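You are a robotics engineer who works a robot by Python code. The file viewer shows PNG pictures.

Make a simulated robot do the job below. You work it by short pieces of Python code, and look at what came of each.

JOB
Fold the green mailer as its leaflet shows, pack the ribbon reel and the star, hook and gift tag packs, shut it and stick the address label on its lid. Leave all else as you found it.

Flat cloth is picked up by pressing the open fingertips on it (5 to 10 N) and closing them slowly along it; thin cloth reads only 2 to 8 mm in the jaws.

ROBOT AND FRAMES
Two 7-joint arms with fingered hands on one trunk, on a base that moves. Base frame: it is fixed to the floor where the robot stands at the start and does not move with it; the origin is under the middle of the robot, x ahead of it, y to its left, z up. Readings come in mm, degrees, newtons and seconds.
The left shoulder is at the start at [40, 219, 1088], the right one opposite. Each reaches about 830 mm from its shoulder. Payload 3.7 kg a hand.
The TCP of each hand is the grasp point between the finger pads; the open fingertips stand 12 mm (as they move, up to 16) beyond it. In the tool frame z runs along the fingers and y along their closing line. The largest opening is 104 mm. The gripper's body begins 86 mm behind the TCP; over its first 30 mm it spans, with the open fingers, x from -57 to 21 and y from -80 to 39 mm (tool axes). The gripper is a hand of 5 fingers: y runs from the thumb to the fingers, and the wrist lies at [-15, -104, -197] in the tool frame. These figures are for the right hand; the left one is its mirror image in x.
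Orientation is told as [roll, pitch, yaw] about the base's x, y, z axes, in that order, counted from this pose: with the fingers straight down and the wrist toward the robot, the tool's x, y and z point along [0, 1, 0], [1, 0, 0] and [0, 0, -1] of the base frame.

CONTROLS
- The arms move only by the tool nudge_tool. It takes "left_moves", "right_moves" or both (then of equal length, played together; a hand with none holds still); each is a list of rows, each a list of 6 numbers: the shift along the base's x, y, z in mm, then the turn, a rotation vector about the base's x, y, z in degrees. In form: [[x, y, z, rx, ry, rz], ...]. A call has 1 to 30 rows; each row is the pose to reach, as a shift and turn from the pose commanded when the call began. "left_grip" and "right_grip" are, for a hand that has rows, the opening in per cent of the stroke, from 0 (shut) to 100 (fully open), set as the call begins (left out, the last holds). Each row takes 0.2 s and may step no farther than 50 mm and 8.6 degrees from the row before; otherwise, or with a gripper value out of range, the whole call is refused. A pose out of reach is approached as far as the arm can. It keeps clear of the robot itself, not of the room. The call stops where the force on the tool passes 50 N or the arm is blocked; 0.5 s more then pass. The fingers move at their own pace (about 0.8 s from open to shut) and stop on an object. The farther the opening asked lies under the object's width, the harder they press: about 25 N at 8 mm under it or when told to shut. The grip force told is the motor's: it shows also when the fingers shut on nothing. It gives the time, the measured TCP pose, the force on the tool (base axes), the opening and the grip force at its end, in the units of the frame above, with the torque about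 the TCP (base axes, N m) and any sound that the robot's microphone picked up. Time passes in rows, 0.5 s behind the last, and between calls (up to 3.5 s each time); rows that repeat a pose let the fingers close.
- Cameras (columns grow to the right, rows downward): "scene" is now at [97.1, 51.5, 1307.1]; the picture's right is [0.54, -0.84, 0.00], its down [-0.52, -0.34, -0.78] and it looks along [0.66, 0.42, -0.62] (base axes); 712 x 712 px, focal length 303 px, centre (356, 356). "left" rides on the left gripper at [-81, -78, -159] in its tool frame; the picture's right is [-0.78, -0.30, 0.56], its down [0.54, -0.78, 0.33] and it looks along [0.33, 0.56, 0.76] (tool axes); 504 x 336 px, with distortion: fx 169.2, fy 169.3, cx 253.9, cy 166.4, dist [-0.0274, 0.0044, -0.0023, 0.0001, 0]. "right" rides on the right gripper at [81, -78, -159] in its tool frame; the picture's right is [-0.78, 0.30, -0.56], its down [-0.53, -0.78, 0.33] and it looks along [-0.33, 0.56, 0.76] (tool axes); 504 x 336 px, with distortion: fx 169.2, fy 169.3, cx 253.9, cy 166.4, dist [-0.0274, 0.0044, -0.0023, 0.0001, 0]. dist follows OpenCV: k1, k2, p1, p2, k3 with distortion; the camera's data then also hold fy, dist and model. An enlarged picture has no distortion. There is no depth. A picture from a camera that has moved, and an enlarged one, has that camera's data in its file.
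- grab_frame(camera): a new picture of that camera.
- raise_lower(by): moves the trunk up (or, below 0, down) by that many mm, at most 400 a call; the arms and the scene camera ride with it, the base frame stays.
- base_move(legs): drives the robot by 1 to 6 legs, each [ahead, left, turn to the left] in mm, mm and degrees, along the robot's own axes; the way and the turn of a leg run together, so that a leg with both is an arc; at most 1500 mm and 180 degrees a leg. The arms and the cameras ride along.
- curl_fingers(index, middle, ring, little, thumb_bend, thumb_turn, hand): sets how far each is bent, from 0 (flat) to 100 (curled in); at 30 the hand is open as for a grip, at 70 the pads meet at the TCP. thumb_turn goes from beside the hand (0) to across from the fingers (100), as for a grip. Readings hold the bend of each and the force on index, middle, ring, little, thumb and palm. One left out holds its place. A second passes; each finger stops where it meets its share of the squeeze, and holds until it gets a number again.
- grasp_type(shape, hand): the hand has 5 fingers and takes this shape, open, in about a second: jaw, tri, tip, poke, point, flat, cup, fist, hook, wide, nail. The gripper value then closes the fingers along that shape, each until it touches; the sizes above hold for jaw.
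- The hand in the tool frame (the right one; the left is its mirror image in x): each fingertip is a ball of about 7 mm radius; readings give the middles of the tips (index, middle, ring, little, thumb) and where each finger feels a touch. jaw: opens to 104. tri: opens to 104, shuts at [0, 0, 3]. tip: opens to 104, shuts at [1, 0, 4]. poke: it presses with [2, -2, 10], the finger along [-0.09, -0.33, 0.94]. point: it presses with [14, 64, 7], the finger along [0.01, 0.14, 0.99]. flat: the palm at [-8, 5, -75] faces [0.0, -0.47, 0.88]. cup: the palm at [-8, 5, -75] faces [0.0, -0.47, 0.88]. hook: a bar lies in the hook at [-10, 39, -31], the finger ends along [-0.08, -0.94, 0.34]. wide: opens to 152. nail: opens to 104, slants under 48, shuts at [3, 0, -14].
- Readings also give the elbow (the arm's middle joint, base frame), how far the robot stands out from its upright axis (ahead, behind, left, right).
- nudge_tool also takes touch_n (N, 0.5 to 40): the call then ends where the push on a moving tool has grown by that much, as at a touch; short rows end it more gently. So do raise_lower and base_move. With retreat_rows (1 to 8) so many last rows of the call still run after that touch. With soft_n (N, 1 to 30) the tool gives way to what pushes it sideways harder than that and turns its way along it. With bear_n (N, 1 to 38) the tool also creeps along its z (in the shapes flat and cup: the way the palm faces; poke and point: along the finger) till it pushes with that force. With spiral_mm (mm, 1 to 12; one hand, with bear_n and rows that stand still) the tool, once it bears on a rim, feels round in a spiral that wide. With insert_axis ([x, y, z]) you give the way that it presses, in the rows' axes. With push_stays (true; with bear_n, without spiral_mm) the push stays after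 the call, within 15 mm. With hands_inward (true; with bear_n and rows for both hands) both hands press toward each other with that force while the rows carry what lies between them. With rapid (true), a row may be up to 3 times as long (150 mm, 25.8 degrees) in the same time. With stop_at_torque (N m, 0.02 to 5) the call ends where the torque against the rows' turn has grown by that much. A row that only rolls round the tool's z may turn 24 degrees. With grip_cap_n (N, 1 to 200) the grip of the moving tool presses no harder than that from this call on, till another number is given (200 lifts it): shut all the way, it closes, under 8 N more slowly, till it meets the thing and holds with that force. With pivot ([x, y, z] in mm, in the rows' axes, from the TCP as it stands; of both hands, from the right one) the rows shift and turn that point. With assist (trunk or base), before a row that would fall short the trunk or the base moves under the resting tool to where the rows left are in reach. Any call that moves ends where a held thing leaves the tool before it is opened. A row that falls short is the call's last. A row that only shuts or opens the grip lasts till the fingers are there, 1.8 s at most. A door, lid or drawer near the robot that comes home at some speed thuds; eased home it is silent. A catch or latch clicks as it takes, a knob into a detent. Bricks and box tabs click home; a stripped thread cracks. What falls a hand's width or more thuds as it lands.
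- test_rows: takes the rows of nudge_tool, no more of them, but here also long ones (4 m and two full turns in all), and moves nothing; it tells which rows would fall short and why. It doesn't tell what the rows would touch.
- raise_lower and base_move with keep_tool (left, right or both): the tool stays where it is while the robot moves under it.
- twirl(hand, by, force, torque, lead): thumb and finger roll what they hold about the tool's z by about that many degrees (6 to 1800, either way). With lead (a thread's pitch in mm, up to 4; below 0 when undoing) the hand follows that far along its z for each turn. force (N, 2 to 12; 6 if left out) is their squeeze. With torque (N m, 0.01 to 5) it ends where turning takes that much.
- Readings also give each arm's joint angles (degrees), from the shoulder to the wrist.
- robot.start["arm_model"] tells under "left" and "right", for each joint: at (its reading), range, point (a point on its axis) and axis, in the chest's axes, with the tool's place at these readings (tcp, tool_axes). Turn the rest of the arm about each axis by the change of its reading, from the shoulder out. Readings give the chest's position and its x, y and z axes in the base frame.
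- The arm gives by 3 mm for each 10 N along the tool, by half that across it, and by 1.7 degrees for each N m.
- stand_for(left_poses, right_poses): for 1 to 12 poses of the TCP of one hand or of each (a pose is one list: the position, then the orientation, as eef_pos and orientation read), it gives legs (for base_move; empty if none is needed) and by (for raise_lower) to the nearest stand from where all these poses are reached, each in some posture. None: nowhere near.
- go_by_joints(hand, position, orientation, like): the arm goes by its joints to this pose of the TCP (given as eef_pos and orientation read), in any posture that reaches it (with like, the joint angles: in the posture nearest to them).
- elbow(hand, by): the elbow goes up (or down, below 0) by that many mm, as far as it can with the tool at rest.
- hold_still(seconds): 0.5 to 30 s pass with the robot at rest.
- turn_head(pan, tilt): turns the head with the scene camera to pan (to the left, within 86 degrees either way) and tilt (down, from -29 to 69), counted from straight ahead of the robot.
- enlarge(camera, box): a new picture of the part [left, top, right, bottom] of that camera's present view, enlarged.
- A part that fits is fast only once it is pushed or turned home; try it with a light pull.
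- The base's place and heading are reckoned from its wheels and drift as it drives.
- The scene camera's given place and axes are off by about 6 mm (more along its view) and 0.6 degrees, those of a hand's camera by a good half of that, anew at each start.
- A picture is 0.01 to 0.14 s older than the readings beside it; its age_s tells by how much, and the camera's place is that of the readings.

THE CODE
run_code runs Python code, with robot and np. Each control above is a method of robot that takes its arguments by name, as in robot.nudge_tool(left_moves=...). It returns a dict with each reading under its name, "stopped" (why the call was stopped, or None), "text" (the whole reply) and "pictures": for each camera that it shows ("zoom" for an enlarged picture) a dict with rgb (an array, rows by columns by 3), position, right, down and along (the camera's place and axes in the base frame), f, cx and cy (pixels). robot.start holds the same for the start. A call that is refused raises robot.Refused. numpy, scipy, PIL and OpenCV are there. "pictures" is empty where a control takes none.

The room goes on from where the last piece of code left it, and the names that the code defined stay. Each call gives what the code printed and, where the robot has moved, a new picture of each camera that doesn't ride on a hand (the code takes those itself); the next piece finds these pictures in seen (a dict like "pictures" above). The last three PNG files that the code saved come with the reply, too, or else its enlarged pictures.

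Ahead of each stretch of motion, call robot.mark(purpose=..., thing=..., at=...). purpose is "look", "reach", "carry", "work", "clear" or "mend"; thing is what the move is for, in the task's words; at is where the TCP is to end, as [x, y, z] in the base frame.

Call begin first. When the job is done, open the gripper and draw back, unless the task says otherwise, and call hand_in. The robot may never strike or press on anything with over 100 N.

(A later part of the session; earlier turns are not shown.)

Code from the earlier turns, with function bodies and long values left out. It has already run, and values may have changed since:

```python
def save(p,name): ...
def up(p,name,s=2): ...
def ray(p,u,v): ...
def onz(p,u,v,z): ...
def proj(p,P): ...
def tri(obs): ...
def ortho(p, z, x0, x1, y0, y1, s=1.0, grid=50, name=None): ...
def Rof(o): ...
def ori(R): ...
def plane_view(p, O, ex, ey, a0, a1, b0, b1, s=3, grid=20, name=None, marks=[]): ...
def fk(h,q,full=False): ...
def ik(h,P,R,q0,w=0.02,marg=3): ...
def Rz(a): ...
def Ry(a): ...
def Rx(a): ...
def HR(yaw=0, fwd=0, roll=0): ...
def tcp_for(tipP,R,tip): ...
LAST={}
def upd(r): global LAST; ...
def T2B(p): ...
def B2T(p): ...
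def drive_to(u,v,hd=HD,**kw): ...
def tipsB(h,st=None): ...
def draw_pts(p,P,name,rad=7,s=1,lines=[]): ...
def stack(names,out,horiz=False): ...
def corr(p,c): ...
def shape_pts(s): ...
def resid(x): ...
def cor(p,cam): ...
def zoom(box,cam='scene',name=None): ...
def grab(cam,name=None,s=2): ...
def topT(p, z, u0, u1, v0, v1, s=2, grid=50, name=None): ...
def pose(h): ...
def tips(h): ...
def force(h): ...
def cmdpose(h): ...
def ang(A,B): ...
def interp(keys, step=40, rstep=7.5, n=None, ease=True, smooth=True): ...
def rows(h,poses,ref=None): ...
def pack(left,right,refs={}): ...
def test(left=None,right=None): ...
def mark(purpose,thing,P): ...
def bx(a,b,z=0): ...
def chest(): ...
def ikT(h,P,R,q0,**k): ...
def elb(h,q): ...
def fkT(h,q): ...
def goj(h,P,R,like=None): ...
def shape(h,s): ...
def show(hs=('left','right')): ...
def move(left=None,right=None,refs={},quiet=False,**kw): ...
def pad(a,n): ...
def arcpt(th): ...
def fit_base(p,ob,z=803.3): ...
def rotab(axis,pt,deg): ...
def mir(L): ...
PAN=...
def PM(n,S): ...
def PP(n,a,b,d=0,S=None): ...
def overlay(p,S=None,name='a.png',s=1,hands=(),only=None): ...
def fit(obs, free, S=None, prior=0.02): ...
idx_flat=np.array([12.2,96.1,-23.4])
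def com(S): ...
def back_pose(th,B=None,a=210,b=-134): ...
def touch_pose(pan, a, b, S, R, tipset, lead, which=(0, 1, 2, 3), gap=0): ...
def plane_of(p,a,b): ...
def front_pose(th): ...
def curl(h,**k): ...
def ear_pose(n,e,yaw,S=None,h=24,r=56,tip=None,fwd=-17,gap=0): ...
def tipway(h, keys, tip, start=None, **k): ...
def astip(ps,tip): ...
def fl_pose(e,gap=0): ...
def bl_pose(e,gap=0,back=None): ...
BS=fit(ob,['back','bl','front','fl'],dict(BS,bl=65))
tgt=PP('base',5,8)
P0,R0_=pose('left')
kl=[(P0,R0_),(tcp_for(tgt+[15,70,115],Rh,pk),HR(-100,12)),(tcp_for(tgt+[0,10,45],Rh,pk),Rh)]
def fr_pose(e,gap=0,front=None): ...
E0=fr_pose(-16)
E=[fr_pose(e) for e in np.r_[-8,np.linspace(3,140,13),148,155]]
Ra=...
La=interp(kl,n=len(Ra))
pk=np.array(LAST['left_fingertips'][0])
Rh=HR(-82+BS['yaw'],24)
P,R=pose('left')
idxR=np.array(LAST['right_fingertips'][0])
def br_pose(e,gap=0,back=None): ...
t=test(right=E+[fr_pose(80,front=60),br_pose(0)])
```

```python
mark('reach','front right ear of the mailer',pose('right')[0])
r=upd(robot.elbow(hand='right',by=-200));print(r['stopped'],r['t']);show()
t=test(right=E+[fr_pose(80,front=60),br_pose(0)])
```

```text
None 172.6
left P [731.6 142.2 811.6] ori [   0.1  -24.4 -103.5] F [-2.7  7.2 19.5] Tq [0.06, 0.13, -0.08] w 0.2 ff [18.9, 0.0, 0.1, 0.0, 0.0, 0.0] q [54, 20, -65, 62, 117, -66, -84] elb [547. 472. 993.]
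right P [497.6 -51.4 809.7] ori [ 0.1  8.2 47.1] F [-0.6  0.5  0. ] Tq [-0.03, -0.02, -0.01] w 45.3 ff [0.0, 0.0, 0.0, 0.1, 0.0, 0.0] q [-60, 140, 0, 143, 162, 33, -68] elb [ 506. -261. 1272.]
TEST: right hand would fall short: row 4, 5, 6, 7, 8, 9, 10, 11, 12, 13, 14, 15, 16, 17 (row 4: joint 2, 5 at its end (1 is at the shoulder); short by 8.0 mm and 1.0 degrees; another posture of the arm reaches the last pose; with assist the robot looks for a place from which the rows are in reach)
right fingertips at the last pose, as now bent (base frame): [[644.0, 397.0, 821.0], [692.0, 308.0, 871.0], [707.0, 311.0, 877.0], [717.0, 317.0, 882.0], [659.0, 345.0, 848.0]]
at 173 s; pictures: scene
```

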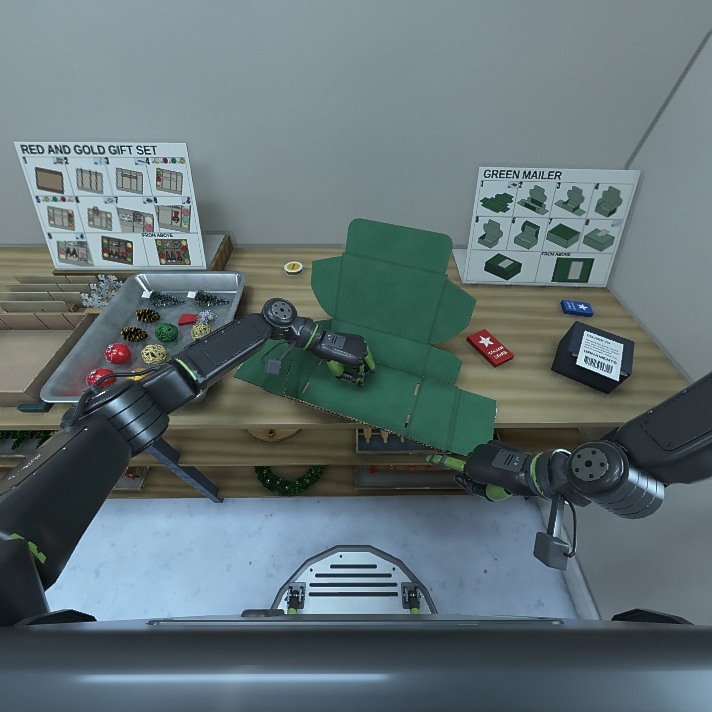

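```python
def jpath(h,q1,tip,n=9):
    q0=np.array(LAST[h+'_joint angles'])
    for t in np.linspace(0,1,n):
        q=q0+(q1-q0)*t;P,R=fkT(h,q);print(round(t,2),'tip',np.round(P+R@tip),'tcp',np.round(P),'cam',np.round(P+R@[81 if h=='right' else -81,-78,-159]),'elb',np.round(elb(h,q)))
Rg=HR(58,-6);Pg=tcp_for(PP('base',-135,-215,20),Rg,idxR);print(Pg)
for q0 in ([10,75,-40,135,80,-40,-10],[60,100,-100,135,90,-30,0],[-30,110,-10,138,120,-20,-30]):
    q,e=ikT('right',Pg,Rg,q0);print(np.round(q),round(e,1),elb('right',q));jpath('right',q,idxR,7)
```

```text
[476.5 -95.8 808.8]
[  5.  94. -50. 140.  56. -29.  -2.] 0.0 [ 296.1 -372.9 1172.4]
0.0 tip [557.  27. 821.] tcp [498. -52. 810.] cam [402. -38. 979.] elb [ 505. -261. 1272.]
0.17 tip [560.  21. 858.] tcp [502. -58. 836.] cam [ 403.  -65. 1003.] elb [ 457. -294. 1291.]
0.33 tip [546.  14. 880.] tcp [492. -64. 852.] cam [ 394.  -89. 1018.] elb [ 407. -321. 1293.]
0.5 tip [526.   8. 884.] tcp [475. -72. 855.] cam [ 381. -107. 1022.] elb [ 362. -343. 1279.]
0.67 tip [508.   3. 872.] tcp [462. -81. 845.] cam [ 372. -116. 1014.] elb [ 326. -359. 1251.]
0.83 tip [503.  -2. 849.] tcp [460. -89. 828.] cam [ 369. -115.  998.] elb [ 304. -369. 1214.]
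1.0 tip [518.  -7. 823.] tcp [477. -96. 809.] cam [ 376. -105.  975.] elb [ 296. -373. 1172.]
[  58.   93. -101.  140.   59.  -32.   -5.] 0.0 [ 284.9 -373.  1160.7]
0.0 tip [557.  27. 821.] tcp [498. -52. 810.] cam [402. -38. 979.] elb [ 505. -261. 1272.]
0.17 tip [574. -20. 865.] tcp [513. -96. 846.] cam [ 407.  -85. 1009.] elb [ 433. -296. 1314.]
0.33 tip [565. -47. 890.] tcp [ 501. -120.  866.] cam [ 394. -117. 1028.] elb [ 359. -324. 1319.]
0.5 tip [543. -51. 894.] tcp [ 480. -123.  866.] cam [ 375. -132. 1030.] elb [ 299. -346. 1293.]
0.67 tip [522. -37. 879.] tcp [ 463. -112.  851.] cam [ 363. -131. 1017.] elb [ 264. -362. 1248.]
0.83 tip [511. -17. 853.] tcp [459. -99. 829.] cam [ 363. -120.  997.] elb [ 261. -370. 1198.]
1.0 tip [518.  -7. 823.] tcp [477. -96. 809.] cam [ 376. -105.  975.] elb [ 285. -373. 1161.]
[-19.  96. -27. 140.  53. -26.   3.] 0.1 [ 309.3 -371.7 1185.3]
0.0 tip [557.  27. 821.] tcp [498. -52. 810.] cam [402. -38. 979.] elb [ 505. -261. 1272.]
0.17 tip [552.  39. 856.] tcp [497. -40. 832.] cam [ 400.  -56. 1000.] elb [ 467. -291. 1280.]
0.33 tip [536.  42. 877.] tcp [485. -37. 847.] cam [ 392.  -75. 1014.] elb [ 429. -317. 1278.]
0.5 tip [515.  38. 882.] tcp [469. -44. 850.] cam [ 382.  -92. 1017.] elb [ 392. -338. 1267.]
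0.67 tip [500.  28. 870.] tcp [458. -58. 842.] cam [ 374. -104. 1011.] elb [ 358. -354. 1247.]
0.83 tip [499.  12. 848.] tcp [459. -77. 826.] cam [ 371. -108.  996.] elb [ 330. -366. 1219.]
1.0 tip [518.  -7. 823.] tcp [477. -96. 809.] cam [ 376. -105.  975.] elb [ 309. -372. 1185.]
at 173 s; pictures: none, as the robot has not moved
```

```python
Minv=np.linalg.inv(PM('base',BS))
for tp,Rg in [((-165,-225,10),HR(60,2)),((-150,-250,0),HR(55,0)),((-175,-215,-10),HR(58,2))]:
    Pg=tcp_for(PP('base',*tp),Rg,idxR)
    for q0 in ([-10,90,-30,138,55,-26,0],[10,85,-50,135,60,-35,0]):
        q,e=ikT('right',Pg,Rg,q0);print(tp,np.round(q),round(e,1),elb('right',q))
        qa=np.array(LAST['right_joint angles']);print('   ',[np.round((Minv@np.r_[(lambda P,R:P+R@idxR)(*fkT('right',qa+(q-qa)*t)),1])[:3]).astype(int).tolist() for t in (0,.08,.16,.25,.35,.5,.75,1)])
```

```text
(-165, -225, 10) [ -5.  97. -54. 137.  36.  -9.   9.] 0.0 [ 297.6 -372.2 1187.4]
    [[-112, -169, 18], [-104, -172, 35], [-101, -177, 49], [-103, -184, 61], [-110, -193, 70], [-127, -207, 71], [-155, -225, 49], [-165, -225, 10]]
(-165, -225, 10) [  7.  96. -65. 137.  43. -10.   0.] 0.0 [ 290.1 -372.6 1182.9]
    [[-112, -169, 18], [-100, -177, 35], [-94, -186, 49], [-93, -196, 62], [-98, -208, 70], [-113, -222, 72], [-146, -234, 50], [-165, -225, 10]]
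(-150, -250, 0) [  9.  99. -70. 135.  27.  -8.  19.] 0.1 [ 286.3 -371.7 1195.8]
    [[-112, -169, 18], [-98, -177, 36], [-91, -187, 51], [-90, -198, 64], [-95, -212, 72], [-110, -231, 71], [-139, -252, 43], [-150, -250, 0]]
(-150, -250, 0) [ 17.  98. -78. 135.  35.  -8.  11.] 0.1 [ 280.1 -371.9 1192.4]
    [[-112, -169, 18], [-95, -181, 35], [-86, -193, 51], [-82, -208, 64], [-85, -223, 72], [-99, -242, 72], [-132, -258, 44], [-150, -250, 0]]
(-175, -215, -10) [-14.  92. -49. 136.  14. -13.  28.] 0.1 [ 295.3 -372.8 1157.7]
    [[-112, -169, 18], [-108, -169, 36], [-111, -171, 50], [-118, -176, 62], [-131, -185, 69], [-153, -200, 65], [-181, -220, 31], [-175, -215, -10]]
(-175, -215, -10) [  3.  91. -66. 136.  16. -13.  25.] 0.1 [ 292.5 -372.9 1156.2]
    [[-112, -169, 18], [-103, -175, 36], [-101, -182, 52], [-105, -191, 64], [-115, -203, 70], [-137, -218, 66], [-171, -231, 32], [-175, -215, -10]]
at 173 s; pictures: none, as the robot has not moved
```

```python
Rg=HR(58,2);Pg=tcp_for(PP('base',-178,-213,-12),Rg,idxR)
q,e=ikT('right',Pg,Rg,[-18,92,-45,138,15,-14,28]);print(np.round(q),e)
mark('mend','right arm: back to a normal posture',Pg)
goj('right',Pg,Rg,q);show(['left'])
def fr_pose(e,gap=0,front=None): return ear_pose('fr',e,np.interp(e,[-20,0,60,160],[76,76,80,90]),dict(BS,front=front or np.interp(e,[0,60,100,150],[64,67,66,60])),h=28,r=54,gap=gap,fwd=np.interp(e,[-20,0,50],[0,-3,-14]),tip=idxR)
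E0=fr_pose(-18);A=tipway('right',[astip(E0,idxR)],idxR,step=25)
E=[fr_pose(e) for e in np.r_[-8,np.linspace(3,140,13),148,155]]
t=test(right=A+E+[fr_pose(80,front=60),br_pose(0)])
Z=zoom([250,280,550,520]);overlay(Z,hands=['left','right'])
```

```text
[-17.  91. -46. 136.  12. -13.  29.] 0.0049324071542415655
None 176.6
right P [436.4 -76.3 764. ] ori [-0.1 -2.  58. ] F [-0.  -0.9  0.3] Tq [-0.02, 0.02, -0.02] w 45.3 ff [0.0, 0.1, 0.0, 0.1, 0.1, 0.1] q [-12, 92, -51, 136, 11, -13, 30] elb [ 292. -373. 1157.]
left P [731.5 141.2 811.2] ori [   0.3  -24.5 -103.6] F [-1.   6.  19.7] Tq [0.0, 0.12, -0.05] w 0.2 ff [19.8, 0.1, 0.1, 0.1, 0.0, 0.1] q [54, 20, -65, 61, 117, -66, -85] elb [548. 470. 998.]
TEST: every row is in reach
right fingertips at the last pose, as now bent (base frame): [[643.0, 398.0, 822.0], [691.0, 309.0, 871.0], [706.0, 312.0, 877.0], [716.0, 318.0, 882.0], [658.0, 345.0, 848.0]]
at 177 s; pictures: scene, a.png
```

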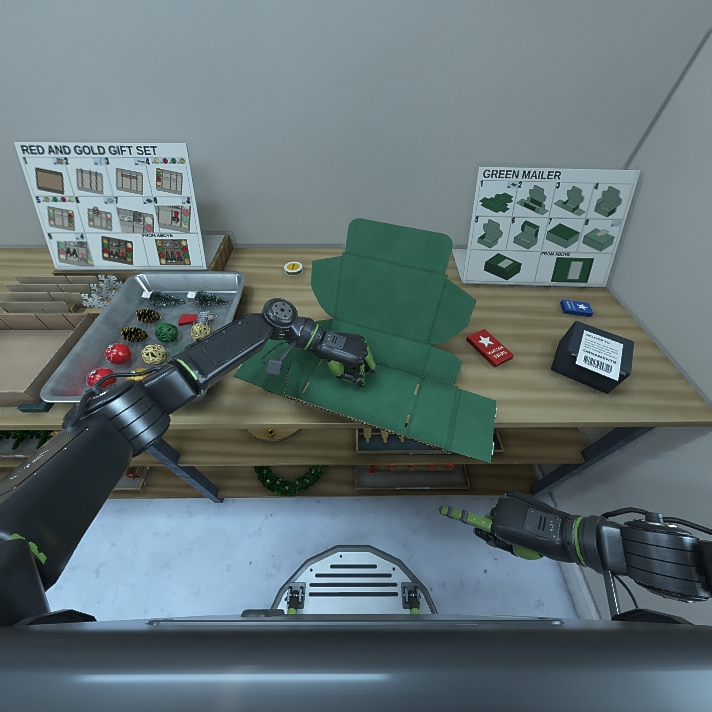

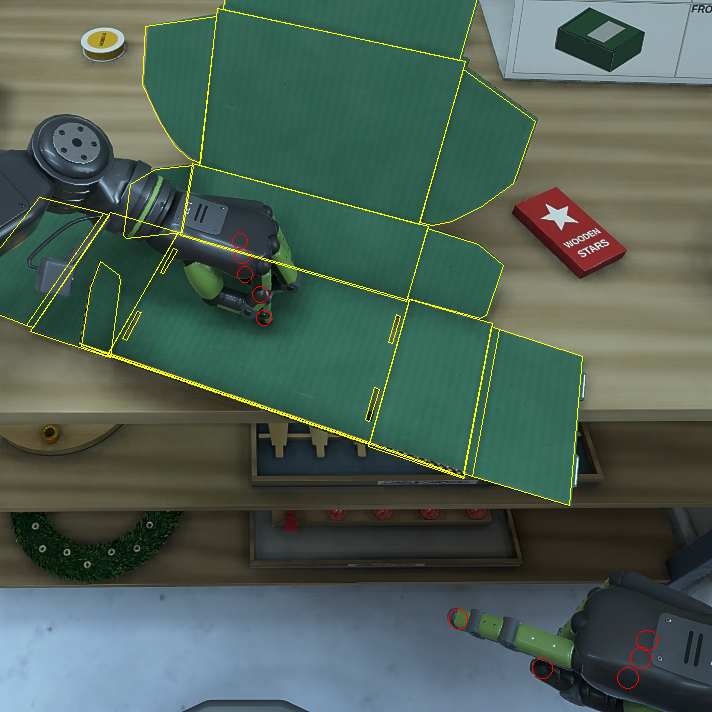

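```python
E=[fr_pose(e) for e in np.r_[-8,np.linspace(3,145,13),154,162]]
mark('work','front right ear of the mailer: fold it in',E[-1][0])
move(right=A+E);show(['left']);print(LAST.get('right_touch'),LAST['t'])
Z=zoom([340,360,500,480],name='a.png');Lc=zoom([200,0,420,200],'left');up(Lc,'b.png');overlay(Z,dict(BS,fr=160,front=60),'c.png')
```

```text
right P [609.3  10.7 838.1] ori [ 0.1 14.2 68.8] F [ 1.3 -0.1 -0.2] Tq [0.04, -0.02, -0.09] w 42.0 ff [0.9, 0.0, 0.0, 0.0, 0.0, 0.0] q [35, 45, -47, 121, 64, -84, -12] elb [ 432. -268.  984.]
left P [732.  140.2 811.5] ori [   0.2  -24.6 -103.5] F [-1.4  4.1 19.5] Tq [0.02, 0.07, 0.0] w 0.2 ff [20.0, 0.0, 0.0, 0.0, 0.0, 0.0] q [54, 19, -65, 61, 117, -66, -85] elb [545. 471. 994.]
[[24.0, 97.4, -17.1], None, None, None, None] 182.1
at 182 s; pictures: scene, a.png, b.png, c.png
```

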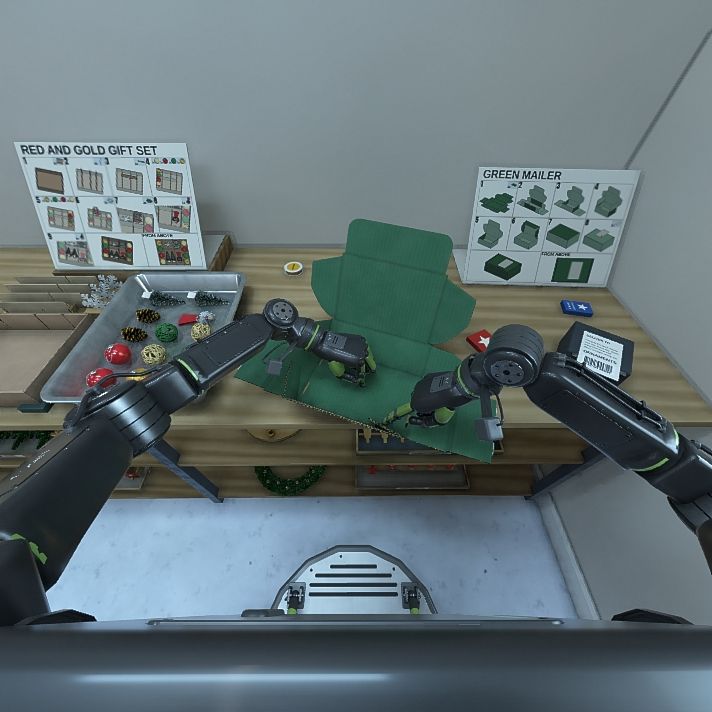

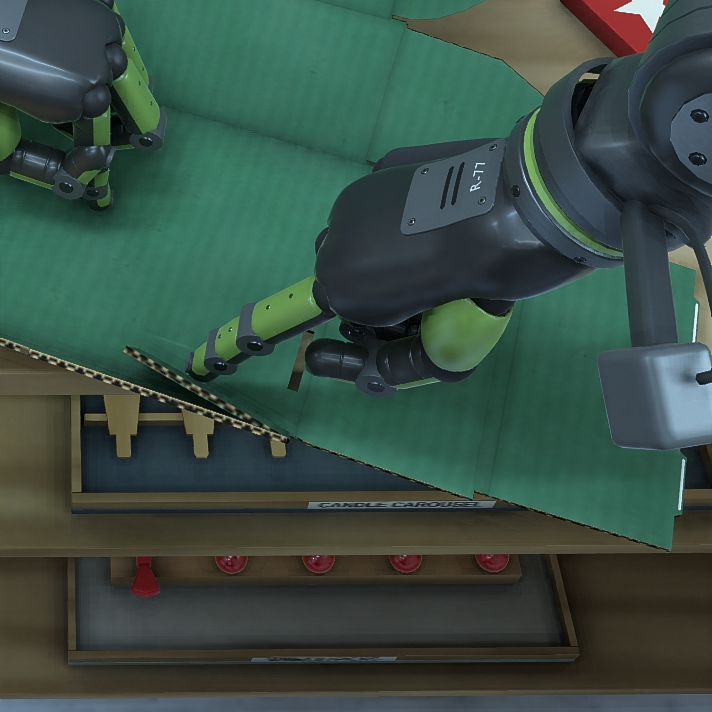

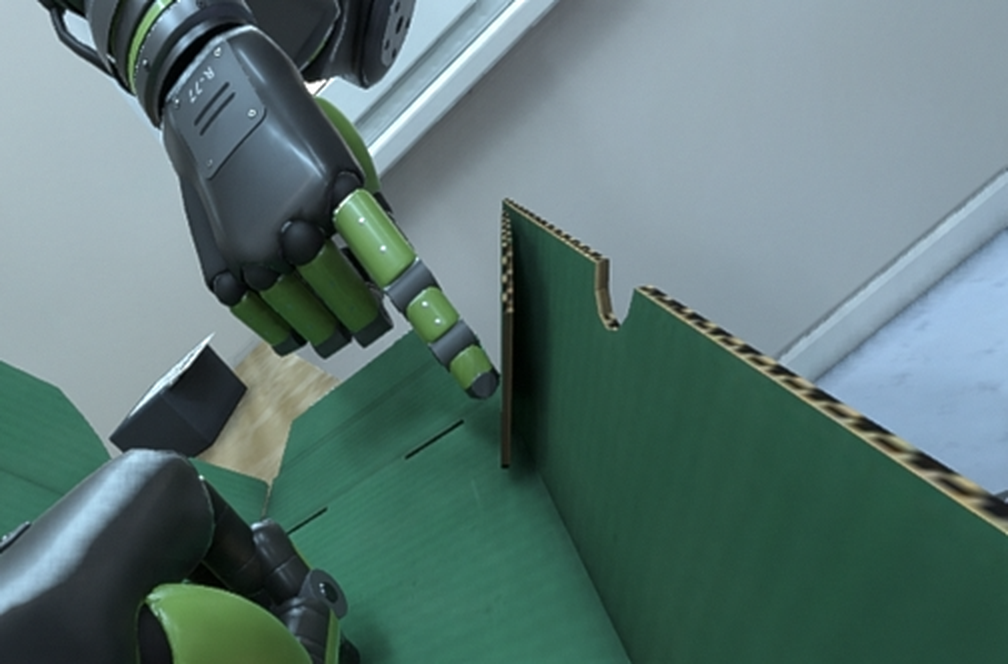

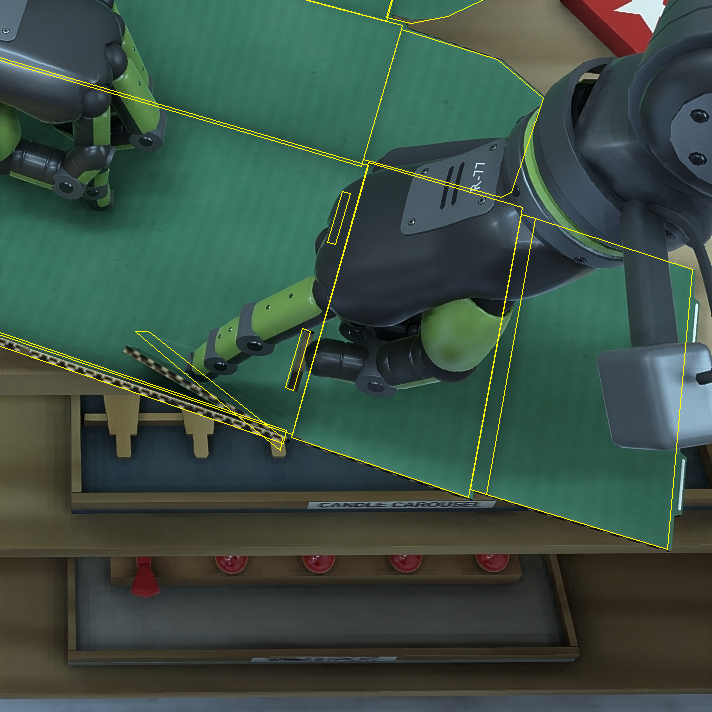

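```python
import inspect
show()
print(BS)
```

```text
left P [732.  140.2 811.5] ori [   0.2  -24.6 -103.5] F [-1.4  4.1 19.5] Tq [0.02, 0.07, 0.0] w 0.2 ff [20.0, 0.0, 0.0, 0.0, 0.0, 0.0] q [54, 19, -65, 61, 117, -66, -85] elb [545. 471. 994.]
right P [609.3  10.7 838.1] ori [ 0.1 14.2 68.8] F [ 1.3 -0.1 -0.2] Tq [0.04, -0.02, -0.09] w 42.0 ff [0.9, 0.0, 0.0, 0.0, 0.0, 0.0] q [35, 45, -47, 121, 64, -84, -12] elb [ 432. -268.  984.]
{'base': 0.0, 'front': np.float64(64.21682470218477), 'back': np.float64(57.6268560758295), 'lid': np.float64(9.968495671018928), 'tuck': 0.0, 'wl': np.float64(-0.07574930267875786), 'wr': np.float64(16.329798390105967), 'bl': np.float64(61.93087834269628), 'br': np.float64(-2.8034216037672124), 'fl': np.float64(76.251795951777), 'fr': np.float64(-1.3892966216981872), 'ol': 0.0, 'sl': 0.0, 'il': 0.0, 'or': 0.0, 'sr': 0.0, 'ir': 0.0, 'u': np.float64(721.8228918688077), 'v': np.float64(145.1629216540746), 'z': 803.3, 'yaw': np.float64(-21.128079554600188), 'tilt': 0, 'roll': 0}
at 182 s; pictures: none, as the robot has not moved
```

```python
p=grab('scene','a.png',s=1)
print(p['position'],p['f'])
c=proj(p,T2B(PP('base',0,0)));print(c)
z=zoom([c[0]-150,c[1]-150,c[0]+190,c[1]+190],'scene','b.png')
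print(PAN)
```

```text
[ 191.4  340.5 1359.4] 302.6
[361.  388.2]
{'base': (None, None, None, [(-77.5, -120.5), (77.5, -120.5), (77.5, 120.5), (-77.5, 120.5)]), 'front': ('base', (0, 1, 0), (-77.5, 0), [(-77.5, -117.5), (-77.5, 117.5), (-154, 117.5), (-154, -117.5)]), 'back': ('base', (0, -1, 0), (77.5, 0), [(77.5, -117.5), (77.5, 117.5), (154, 117.5), (154, -117.5)]), 'lid': ('back', (0, -1, 0), (154, 0), [(154, -109.5), (154, 109.5), (305, 109.5), (305, -109.5)]), 'tuck': ('lid', (0, -1, 0), (305, 0), [(305, -104.5), (305, 104.5), (358, 104.5), (371, 99), (376, 86), (376, -86), (371, -99), (358, -104.5)]), 'wl': ('lid', (1, 0, 0), (0, 109.5), [(156, 109.5), (158, 122), (168, 138), (190, 158), (220, 177.5), (275, 177.5), (298, 109.5)]), 'wr': ('lid', (-1, 0, 0), (0, -109.5), [(156, -109.5), (158, -122), (168, -138), (190, -158), (220, -177.5), (275, -177.5), (298, -109.5)]), 'bl': ('back', (1, 0, 0), (0, 117.5), [(81, 117.5), (81, 187), (85, 191), (136, 191), (149, 165), (152, 117.5)]), 'br': ('back', (-1, 0, 0), (0, -117.5), [(81, -117.5), (81, -187), (85, -191), (136, -191), (149, -165), (152, -117.5)]), 'fl': ('front', (1, 0, 0), (0, 117.5), [(-81, 117.5), (-81, 187), (-85, 191), (-136, 191), (-149, 165), (-152, 117.5)]), 'fr': ('front', (-1, 0, 0), (0, -117.5), [(-81, -117.5), (-81, -187), (-85, -191), (-136, -191), (-149, -165), (-152, -117.5)]), 'ol': ('base', (1, 0, 0), (0, 120.5), [(-79, 120.5), (79, 120.5), (79, 198), (-79, 198)]), 'sl': ('ol', (1, 0, 0), (0, 198), [(-75, 198), (75, 198), (75, 205), (-75, 205)]), 'il': ('sl', (1, 0, 0), (0, 205), [(-75, 205), (75, 205), (72, 279.5), (-72, 279.5)]), 'or': ('base', (-1, 0, 0), (0, -120.5), [(-79, -120.5), (79, -120.5), (79, -198), (-79, -198)]), 'sr': ('or', (-1, 0, 0), (0, -198), [(-75, -198), (75, -198), (75,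 -205), (-75, -205)]), 'ir': ('sr', (-1, 0, 0), (0, -205), [(-75, -205), (75, -205), (72, -279.5), (-72, -279.5)])}
at 182 s; pictures: a.png, b.png
```

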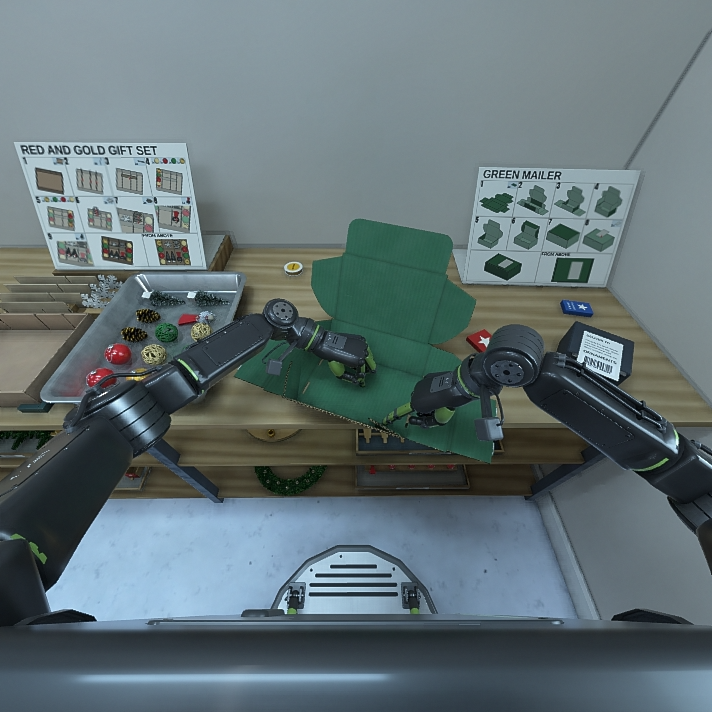

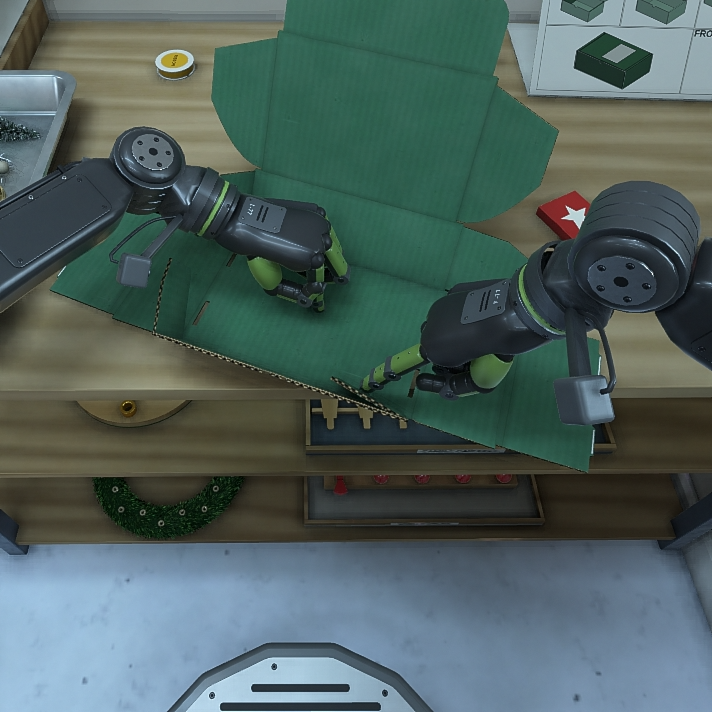

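```python
mark('work','front right ear of the mailer',pose('right')[0])
r=upd(robot.hold_still(seconds=3.5));show()
keys=[cmdpose('right')]+[fr_pose(e,front=60) for e in (140,120,100,80,60,45)]
W=interp(keys,step=22)
print(len(W),W[-1][0])
mark('clear','front right ear of the mailer',W[-1][0])
r=move(right=W)
show(['left'])
p=grab('scene');z=zoom([270,280,520,530],'scene','b.png')
```

```text
left P [732.  140.3 811.4] ori [   0.2  -24.6 -103.5] F [-1.3  4.7 20. ] Tq [0.02, 0.12, -0.07] w 0.2 ff [20.0, 0.0, 0.0, 0.0, 0.1, 0.0] q [54, 19, -65, 61, 117, -66, -85] elb [545. 471. 994.]
right P [609.5  10.8 837.7] ori [ 0.1 14.2 68.8] F [-0.2 -0.4  0.4] Tq [0.06, 0.01, -0.07] w 45.4 ff [0.6, 0.1, 0.0, 0.0, 0.0, 0.1] q [35, 45, -47, 121, 63, -84, -12] elb [ 432. -268.  983.]
7 [562.  -72.4 839.7]
right P [561.4 -71.6 840.4] ori [-0.2 12.6 58.2] F [ 0.3  1.  -0.2] Tq [0.04, -0.0, 0.0] w 45.7 ff [0.0, 0.1, 0.0, 0.1, 0.1, 0.0] q [20, 68, -36, 132, 68, -69, -8] elb [ 345. -343. 1048.]
left P [732.  140.2 811.4] ori [   0.3  -24.4 -103.7] F [-0.8  4.7 19. ] Tq [0.03, 0.11, -0.04] w 0.2 ff [19.9, 0.1, 0.0, 0.1, 0.0, 0.0] q [54, 19, -65, 61, 117, -66, -85] elb [545. 471. 994.]
at 188 s; pictures: scene, b.png
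```

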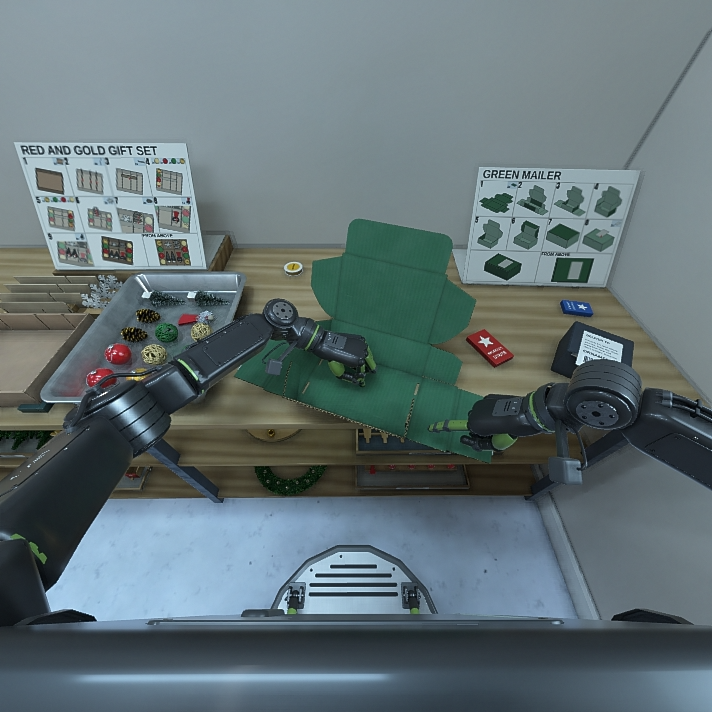

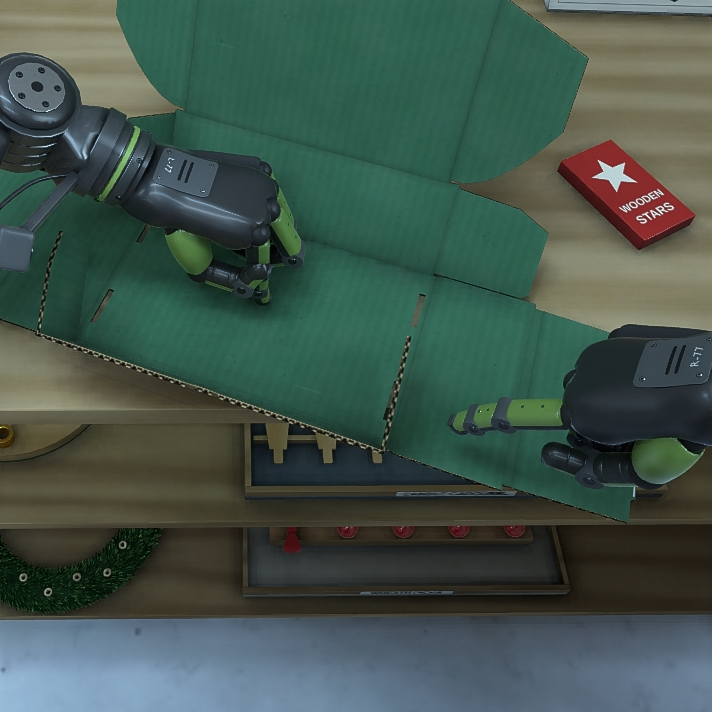

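```python
obs=[(z,'front',-154,117.5,(39,334)),(z,'front',-154,-117.5,(385,450)),(z,'fr',-136,-191,(408,338)),(z,'fl',-136,191,(61,233)),
(z,'back',154,-117.5,(461,187)),(z,'br',136,-191,(547,233)),(z,'br',82,-189,(528,298)),(z,'or',79,-198,(538,309)),(z,'ir',-72,-279.5,(628,521)),(z,'or',-79,-198,(503,488)),(z,'back',154,117.5,(175,112))]
S=fit(obs,['u','v','yaw','front','back','fr','fl','br'],BS)
overlay(z,S,'a.png',hands=('right',))
```

```text
{'u': 721.1, 'v': 143.0, 'yaw': -21.1, 'front': 61.8, 'back': 57.8, 'fr': 93.3, 'fl': 74.5, 'br': -3.3} res [ 0.3 -0.2  0.1  1.3  0.3 -1.3  0.  -0.3 -1.5  0.5  2.5  1.  -2.5 -1.1 -1.7 -4.9  1.7  1.8 -0.9  1.9  1.4 -0.1]
at 188 s; pictures: a.png
```

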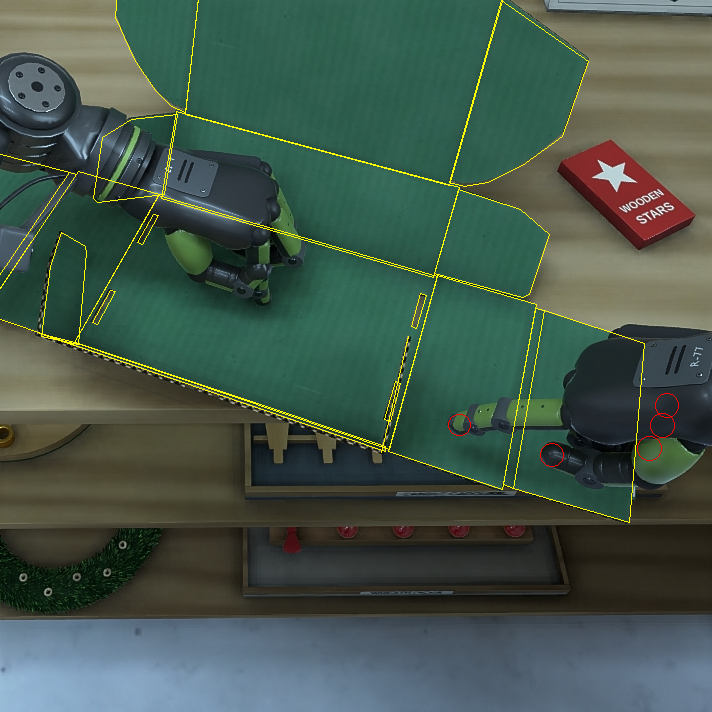

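```python
BS=S
def toB(P,S=None):
    S=S or BS;return (np.linalg.inv(PM('base',S))@np.r_[P,1])[:3]
def fromB(a,b,z,S=None): return PP('base',a,b,z,S)
print(LAST['right_fingertips'])
R0=br_pose(-20)[1]
k1=(fromB(20,-208,34),HR(86+BS['yaw'],-15));k2=(fromB(85,-214,22),R0);k3=(fromB(112,-200,16),R0)
keys=[k1,k2,k3]+[astip(br_pose(e),idxR) for e in (-8,10,30,50,75,100,125,145,162)]
for k in keys: print(np.round(toB(k[0])))
W=tipway('right',keys,idxR,start=cmdpose('right'),step=22)
print(len(W))
T=np.array(LAST['right_fingertips']) if not isinstance(LAST['right_fingertips'],dict) else None
P0,R0_=pose('right');tl=[(t-P0)@R0_ for t in tips('right')] if np.abs(tips('right')).max()>300 else tips('right')
print(np.round(tl))
for P,R in W[::2]: print([np.round(toB(P+R@t)).tolist() for t in np.array(tl)[[0,1,4]]])
test(right=W)
```

```text
[[11.6, 95.8, -24.4], [-8.6, -12.6, -43.3], [-24.0, -15.8, -47.7], [-34.4, -14.9, -54.2], [13.0, 36.2, -33.9]]
[  20. -208.   34.]
[  85. -214.   22.]
[ 112. -200.   16.]
[ 106. -171.   15.]
[  91. -173.   25.]
[  74. -169.   34.]
[  60. -159.   42.]
[  47. -140.   49.]
[  44. -116.   52.]
[ 51. -93.  50.]
[ 62. -77.  44.]
[ 74. -68.  37.]
23
[[ 12.  96. -24.]
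 [ -9. -13. -43.]
 [-24. -16. -48.]
 [-34. -15. -54.]
 [ 13.  36. -34.]]
[[-63.0, -160.0, 40.0], [-62.0, -264.0, 82.0], [-75.0, -215.0, 62.0]]
[[-46.0, -174.0, 40.0], [-43.0, -277.0, 83.0], [-57.0, -229.0, 62.0]]
[[-13.0, -195.0, 37.0], [-5.0, -297.0, 82.0], [-21.0, -250.0, 61.0]]
[[24.0, -209.0, 33.0], [37.0, -310.0, 80.0], [19.0, -264.0, 58.0]]
[[65.0, -217.0, 26.0], [86.0, -316.0, 75.0], [64.0, -271.0, 52.0]]
[[106.0, -204.0, 17.0], [130.0, -302.0, 67.0], [107.0, -258.0, 44.0]]
[[106.0, -171.0, 15.0], [129.0, -268.0, 65.0], [106.0, -225.0, 42.0]]
[[70.0, -167.0, 37.0], [90.0, -265.0, 86.0], [68.0, -221.0, 63.0]]
[[46.0, -136.0, 50.0], [58.0, -236.0, 99.0], [40.0, -190.0, 76.0]]
[[50.0, -96.0, 50.0], [54.0, -196.0, 100.0], [40.0, -149.0, 77.0]]
[[67.0, -73.0, 42.0], [67.0, -173.0, 91.0], [55.0, -126.0, 68.0]]
[[74.0, -68.0, 37.0], [73.0, -168.0, 86.0], [61.0, -121.0, 63.0]]
TEST: every row is in reach
right fingertips at the last pose, as now bent (base frame): [[592.0, 489.0, 839.0], [617.0, 391.0, 888.0], [632.0, 390.0, 894.0], [643.0, 393.0, 899.0], [594.0, 434.0, 865.0]]
at 188 s; pictures: scene
```

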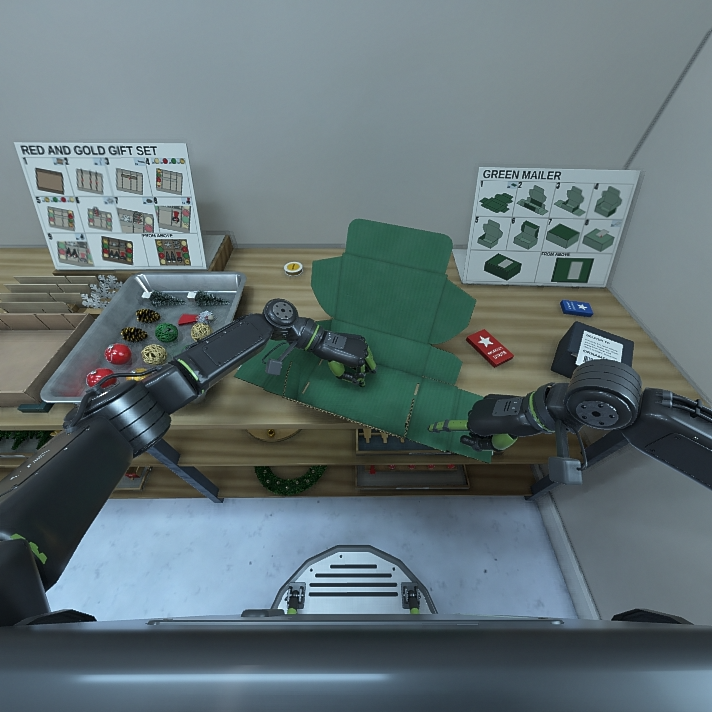

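```python
keys=[k1,k2,k3]+[astip(br_pose(e),idxR) for e in (-8,10,30,50,75,100,125,145,158)]
W=tipway('right',keys,idxR,start=cmdpose('right'),step=22)
mark('work','back right ear of the mailer',W[-1][0])
r=move(right=W+[W[-1]]*3);show(['left'])
z=zoom([270,280,520,530],'scene','b.png')
S=dict(BS,br=158);overlay(z,S,'a.png',hands=('right',))
```

```text
right P [719.3 -37.7 845.3] ori [ 0.1 16.6 56.8] F [-0.6 -2.6  0.4] Tq [0.27, -0.11, -0.07] w 44.3 ff [0.5, 0.0, 2.6, 0.1, 0.0, 0.0] q [45, 40, -44, 97, 64, -86, -17] elb [ 475. -247. 1000.]
left P [732.1 139.8 811.4] ori [   0.2  -24.6 -103.6] F [-0.4  4.  19.2] Tq [0.01, 0.09, -0.02] w 0.2 ff [20.0, 0.0, 0.0, 0.0, 0.0, 0.1] q [54, 19, -65, 61, 117, -66, -85] elb [545. 471. 994.]
at 193 s; pictures: scene, b.png, a.png
```

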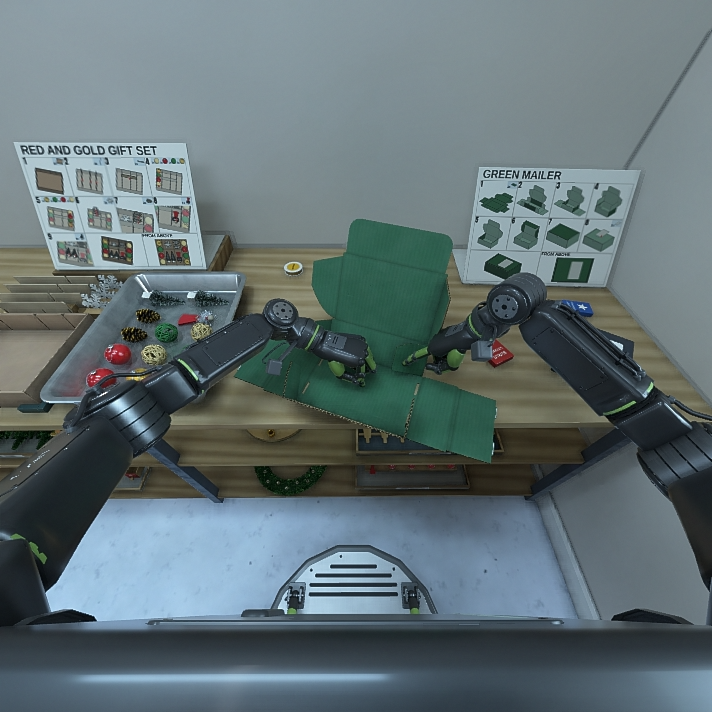

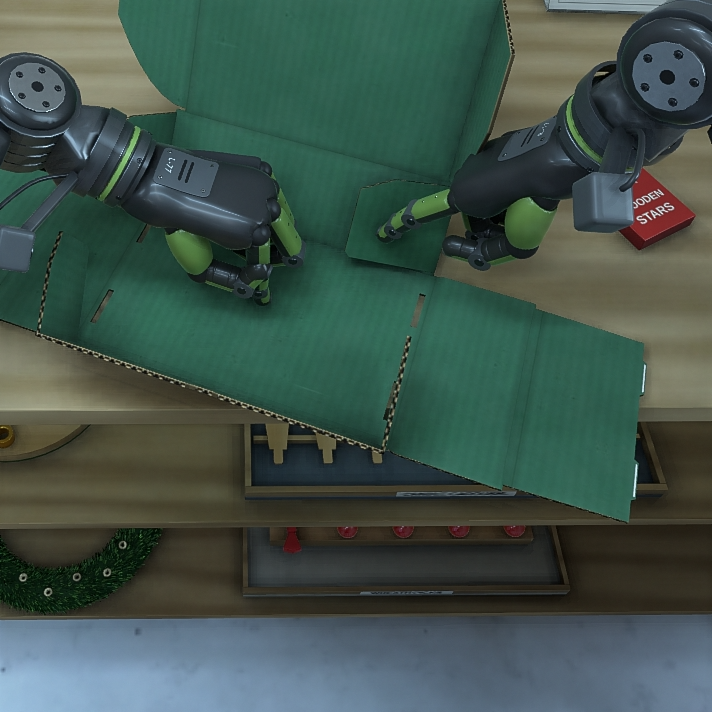

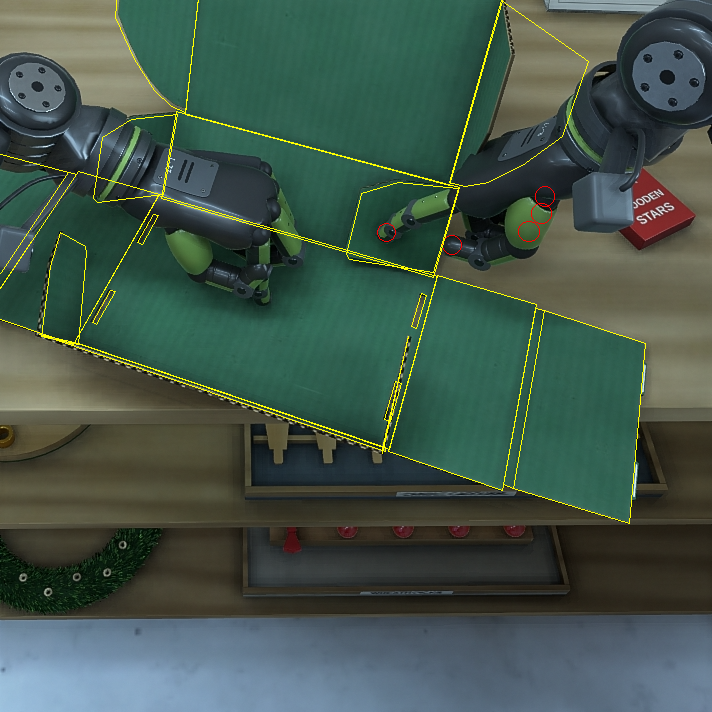

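```python
def roll_tip(w,phi,r,a,side=-1,S=None,d=-10):
    S=dict(S or BS);o,s,i=('or','sr','ir') if side<0 else ('ol','sl','il')
    S[o]=w;S[s]=phi/2;S[i]=phi/2
    return PP(i,a,side*(205+r),d,S)
def wall_tip(w,s,a,side=-1,S=None,d=-10):
    S=dict(S or BS);o='or' if side<0 else 'ol';S[o]=w
    return PP(o,a,side*(120.5+s),d,S)
mid23=np.array([-11,72,1.]);th70=np.array([0,-8,3.])
Y=BS['yaw']
def R1keys(y0=70,f0=62):
    T=[(0,0,62,-42,y0,f0),(10,0,50,-40,y0+2,f0),(30,12,45,-36,y0+8,f0-3),(45,26,45,-33,min(88,y0+13),55),(60,46,47,-30,86,50),(70,70,48,-27,90,46),(80,85,50,-25,90,43)]
    return [(roll_tip(w,ph,r,a),HR(yw+Y,f)) for w,ph,r,a,yw,f in T]
K=R1keys()
for k in K: print(np.round(toB(k[0])),np.round(toB(k[0]+k[1]@(th70-mid23))),np.round(k[0]+k[1]@(th70-mid23)))
print(toB(wall_tip(80,50,-36)))
pre=(fromB(-52,-303,-16),HR(70+Y,62))
rel=[cmdpose('right')]+[br_pose(e,back=55) for e in (135,110,85)]+[(tcp_for(fromB(25,-215,62),HR(82+Y,-5),idxR),HR(82+Y,-5)),(tcp_for(fromB(-25,-300,45),HR(76+Y,35),mid23),HR(76+Y,35)),(tcp_for(pre[0],pre[1],mid23),pre[1])]
Wrel=interp(rel,step=35);print(len(Wrel))
for P,R in Wrel[::2]: print([np.round(toB(P+R@t)).tolist() for t in np.array(tl)[[0,1,4]]],np.round(P+R@[-15,-104,-197]))
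test(right=Wrel[1::2]+[(tcp_for(p_,R_,mid23),R_) for p_,R_ in K])
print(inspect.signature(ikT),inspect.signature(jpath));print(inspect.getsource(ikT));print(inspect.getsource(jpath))
```

```text
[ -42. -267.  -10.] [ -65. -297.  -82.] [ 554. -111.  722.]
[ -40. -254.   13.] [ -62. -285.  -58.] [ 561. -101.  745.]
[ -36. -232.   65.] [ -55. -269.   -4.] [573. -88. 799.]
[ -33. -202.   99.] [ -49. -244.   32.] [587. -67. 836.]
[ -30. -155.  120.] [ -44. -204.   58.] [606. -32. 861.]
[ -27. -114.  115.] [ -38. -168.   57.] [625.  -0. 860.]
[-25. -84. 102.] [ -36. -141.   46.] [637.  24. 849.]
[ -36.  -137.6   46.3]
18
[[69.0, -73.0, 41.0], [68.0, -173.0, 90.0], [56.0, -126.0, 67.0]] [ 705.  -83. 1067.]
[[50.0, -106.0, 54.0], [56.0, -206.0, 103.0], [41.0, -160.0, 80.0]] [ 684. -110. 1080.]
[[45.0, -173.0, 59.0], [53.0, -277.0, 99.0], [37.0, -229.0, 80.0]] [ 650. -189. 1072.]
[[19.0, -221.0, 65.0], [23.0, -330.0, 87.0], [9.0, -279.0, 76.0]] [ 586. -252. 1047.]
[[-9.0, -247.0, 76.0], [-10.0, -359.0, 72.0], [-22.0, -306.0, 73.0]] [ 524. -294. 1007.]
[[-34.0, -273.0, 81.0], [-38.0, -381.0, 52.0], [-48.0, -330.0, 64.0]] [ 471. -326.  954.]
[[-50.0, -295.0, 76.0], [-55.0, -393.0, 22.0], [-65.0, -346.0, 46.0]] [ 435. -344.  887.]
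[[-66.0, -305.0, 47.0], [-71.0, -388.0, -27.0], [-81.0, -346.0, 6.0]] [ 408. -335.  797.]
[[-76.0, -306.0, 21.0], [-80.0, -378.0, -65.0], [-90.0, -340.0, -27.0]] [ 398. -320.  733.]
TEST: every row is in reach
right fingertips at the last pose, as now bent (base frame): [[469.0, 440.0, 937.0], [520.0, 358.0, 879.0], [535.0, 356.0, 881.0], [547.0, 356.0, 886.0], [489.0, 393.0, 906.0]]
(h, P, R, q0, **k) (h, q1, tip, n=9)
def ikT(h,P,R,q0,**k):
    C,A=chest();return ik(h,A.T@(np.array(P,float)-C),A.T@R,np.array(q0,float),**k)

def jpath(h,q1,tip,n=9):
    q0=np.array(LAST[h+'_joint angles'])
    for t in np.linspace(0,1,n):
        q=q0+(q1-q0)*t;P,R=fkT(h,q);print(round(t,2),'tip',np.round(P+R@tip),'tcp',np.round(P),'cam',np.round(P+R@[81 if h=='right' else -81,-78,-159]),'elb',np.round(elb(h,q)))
at 194 s; pictures: scene
```

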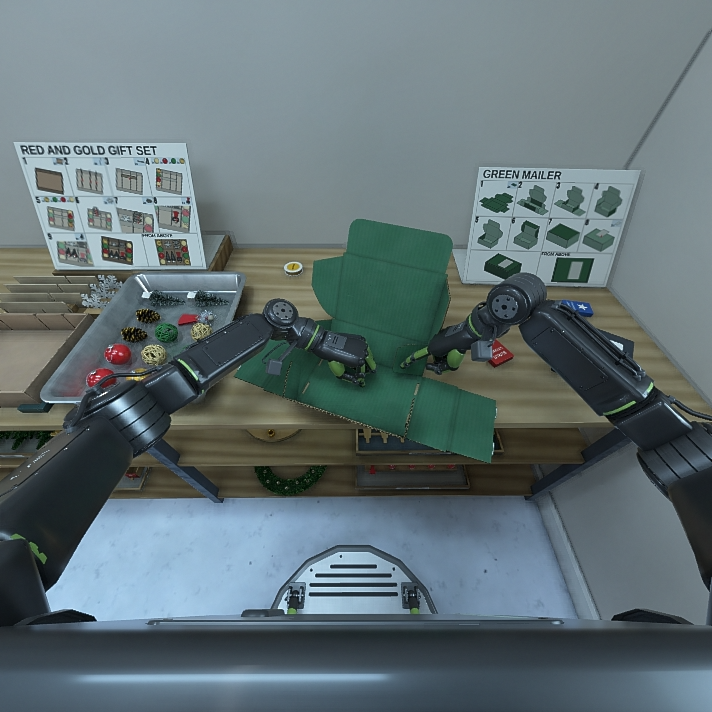

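```python
for yw in (0,-10):
  for ro in (-53,-45):
    R=HR(yw+Y,0,ro)
    ks=[(pose('left')[0]+[0,0,50],pose('left')[1]),(fromB(-10,110,130),HR(-45+Y,-5,-30)),(fromB(-5,150,95),R),(fromB(-44,112,52),R)]
    print(yw,ro,np.round(ks[-1][0]+R@[15,-104,-197]));test(left=ks)
    print(ikT('left',ks[-1][0],R,LAST['left_joint angles']))
print(robot.start['arm_model']['left'].keys() if isinstance(robot.start['arm_model']['left'],dict) else type(robot.start['arm_model']['left']))
print([j['range'] for j in robot.start['arm_model']['left']['joints']] if 'joints' in robot.start['arm_model']['left'] else robot.start['arm_model']['left'])
```

```text
0 -53 [683. 456. 962.]
TEST: every row is in reach
left fingertips at the last pose, as now bent (base frame): [[427.0, 630.0, 850.0], [416.0, 674.0, 870.0], [409.0, 689.0, 862.0], [404.0, 701.0, 856.0], [440.0, 665.0, 889.0]]
(array([ 54.7,  54.1, -79.5,  93.5, 127.6, -27. ,  -4.2]), np.float64(0.03482605075178753))
0 -45 [677. 441. 984.]
TEST: every row is in reach
left fingertips at the last pose, as now bent (base frame): [[427.0, 629.0, 850.0], [417.0, 671.0, 875.0], [410.0, 686.0, 870.0], [404.0, 699.0, 866.0], [442.0, 659.0, 892.0]]
(array([ 50.6,  53.7, -71. ,  98.2, 100.8, -30.8,  15.8]), np.float64(0.05173401172151139))
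-10 -53 [717. 460. 962.]
TEST: every row is in reach
left fingertips at the last pose, as now bent (base frame): [[426.0, 630.0, 850.0], [423.0, 676.0, 870.0], [419.0, 692.0, 862.0], [416.0, 704.0, 856.0], [445.0, 663.0, 889.0]]
(array([ 52.4,  49.1, -72. ,  84.7, 128.9, -42.4, -12.3]), np.float64(0.02227491329225763))
-10 -45 [709. 445. 984.]
TEST: every row is in reach
left fingertips at the last pose, as now bent (base frame): [[426.0, 630.0, 850.0], [424.0, 672.0, 875.0], [419.0, 689.0, 870.0], [416.0, 702.0, 866.0], [446.0, 657.0, 892.0]]
(array([ 55.5,  50.6, -74.4,  90.2, 116.9, -39. ,  -3.6]), np.float64(0.03025799497020385))
dict_keys(['at', 'range', 'point', 'axis', 'slides', 'tcp', 'tool_axes'])
{'at': [-29.04, 67.71, 71.69, 127.1, 85.28, -98.55, 15.84], 'range': [[-66.0, 170.0], [-23.0, 147.0], [-147.0, 147.0], [2.0, 144.0], [-164.0, 164.0], [-115.0, 115.0], [-172.0, 172.0]], 'point': [[39.4, 148.4, 0.9], [39.4, 217.0, 1.0], [21.9, 305.1, -30.3], [-4.9, 517.8, -91.3], [63.3, 511.4, -24.4], [196.7, 457.2, 113.2], [229.8, 457.3, 69.3]], 'axis': [[0.0, -1.0, -0.002], [0.8745, 0.001, -0.485], [0.184, -0.9259, 0.3299], [0.6893, -0.1177, -0.7148], [-0.6698, 0.2723, -0.6908], [-0.2183, -0.9614, -0.1673], [-0.6023, -0.0021, 0.7983]], 'slides': [False, False, False, False, False, False, False], 'tcp': [301.3, 442.8, -84.0], 'tool_axes': [[0.0005, 1.0, 0.003], [1.0, -0.0005, 0.0006], [0.0006, 0.003, -1.0]]}
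at 194 s; pictures: scene
```

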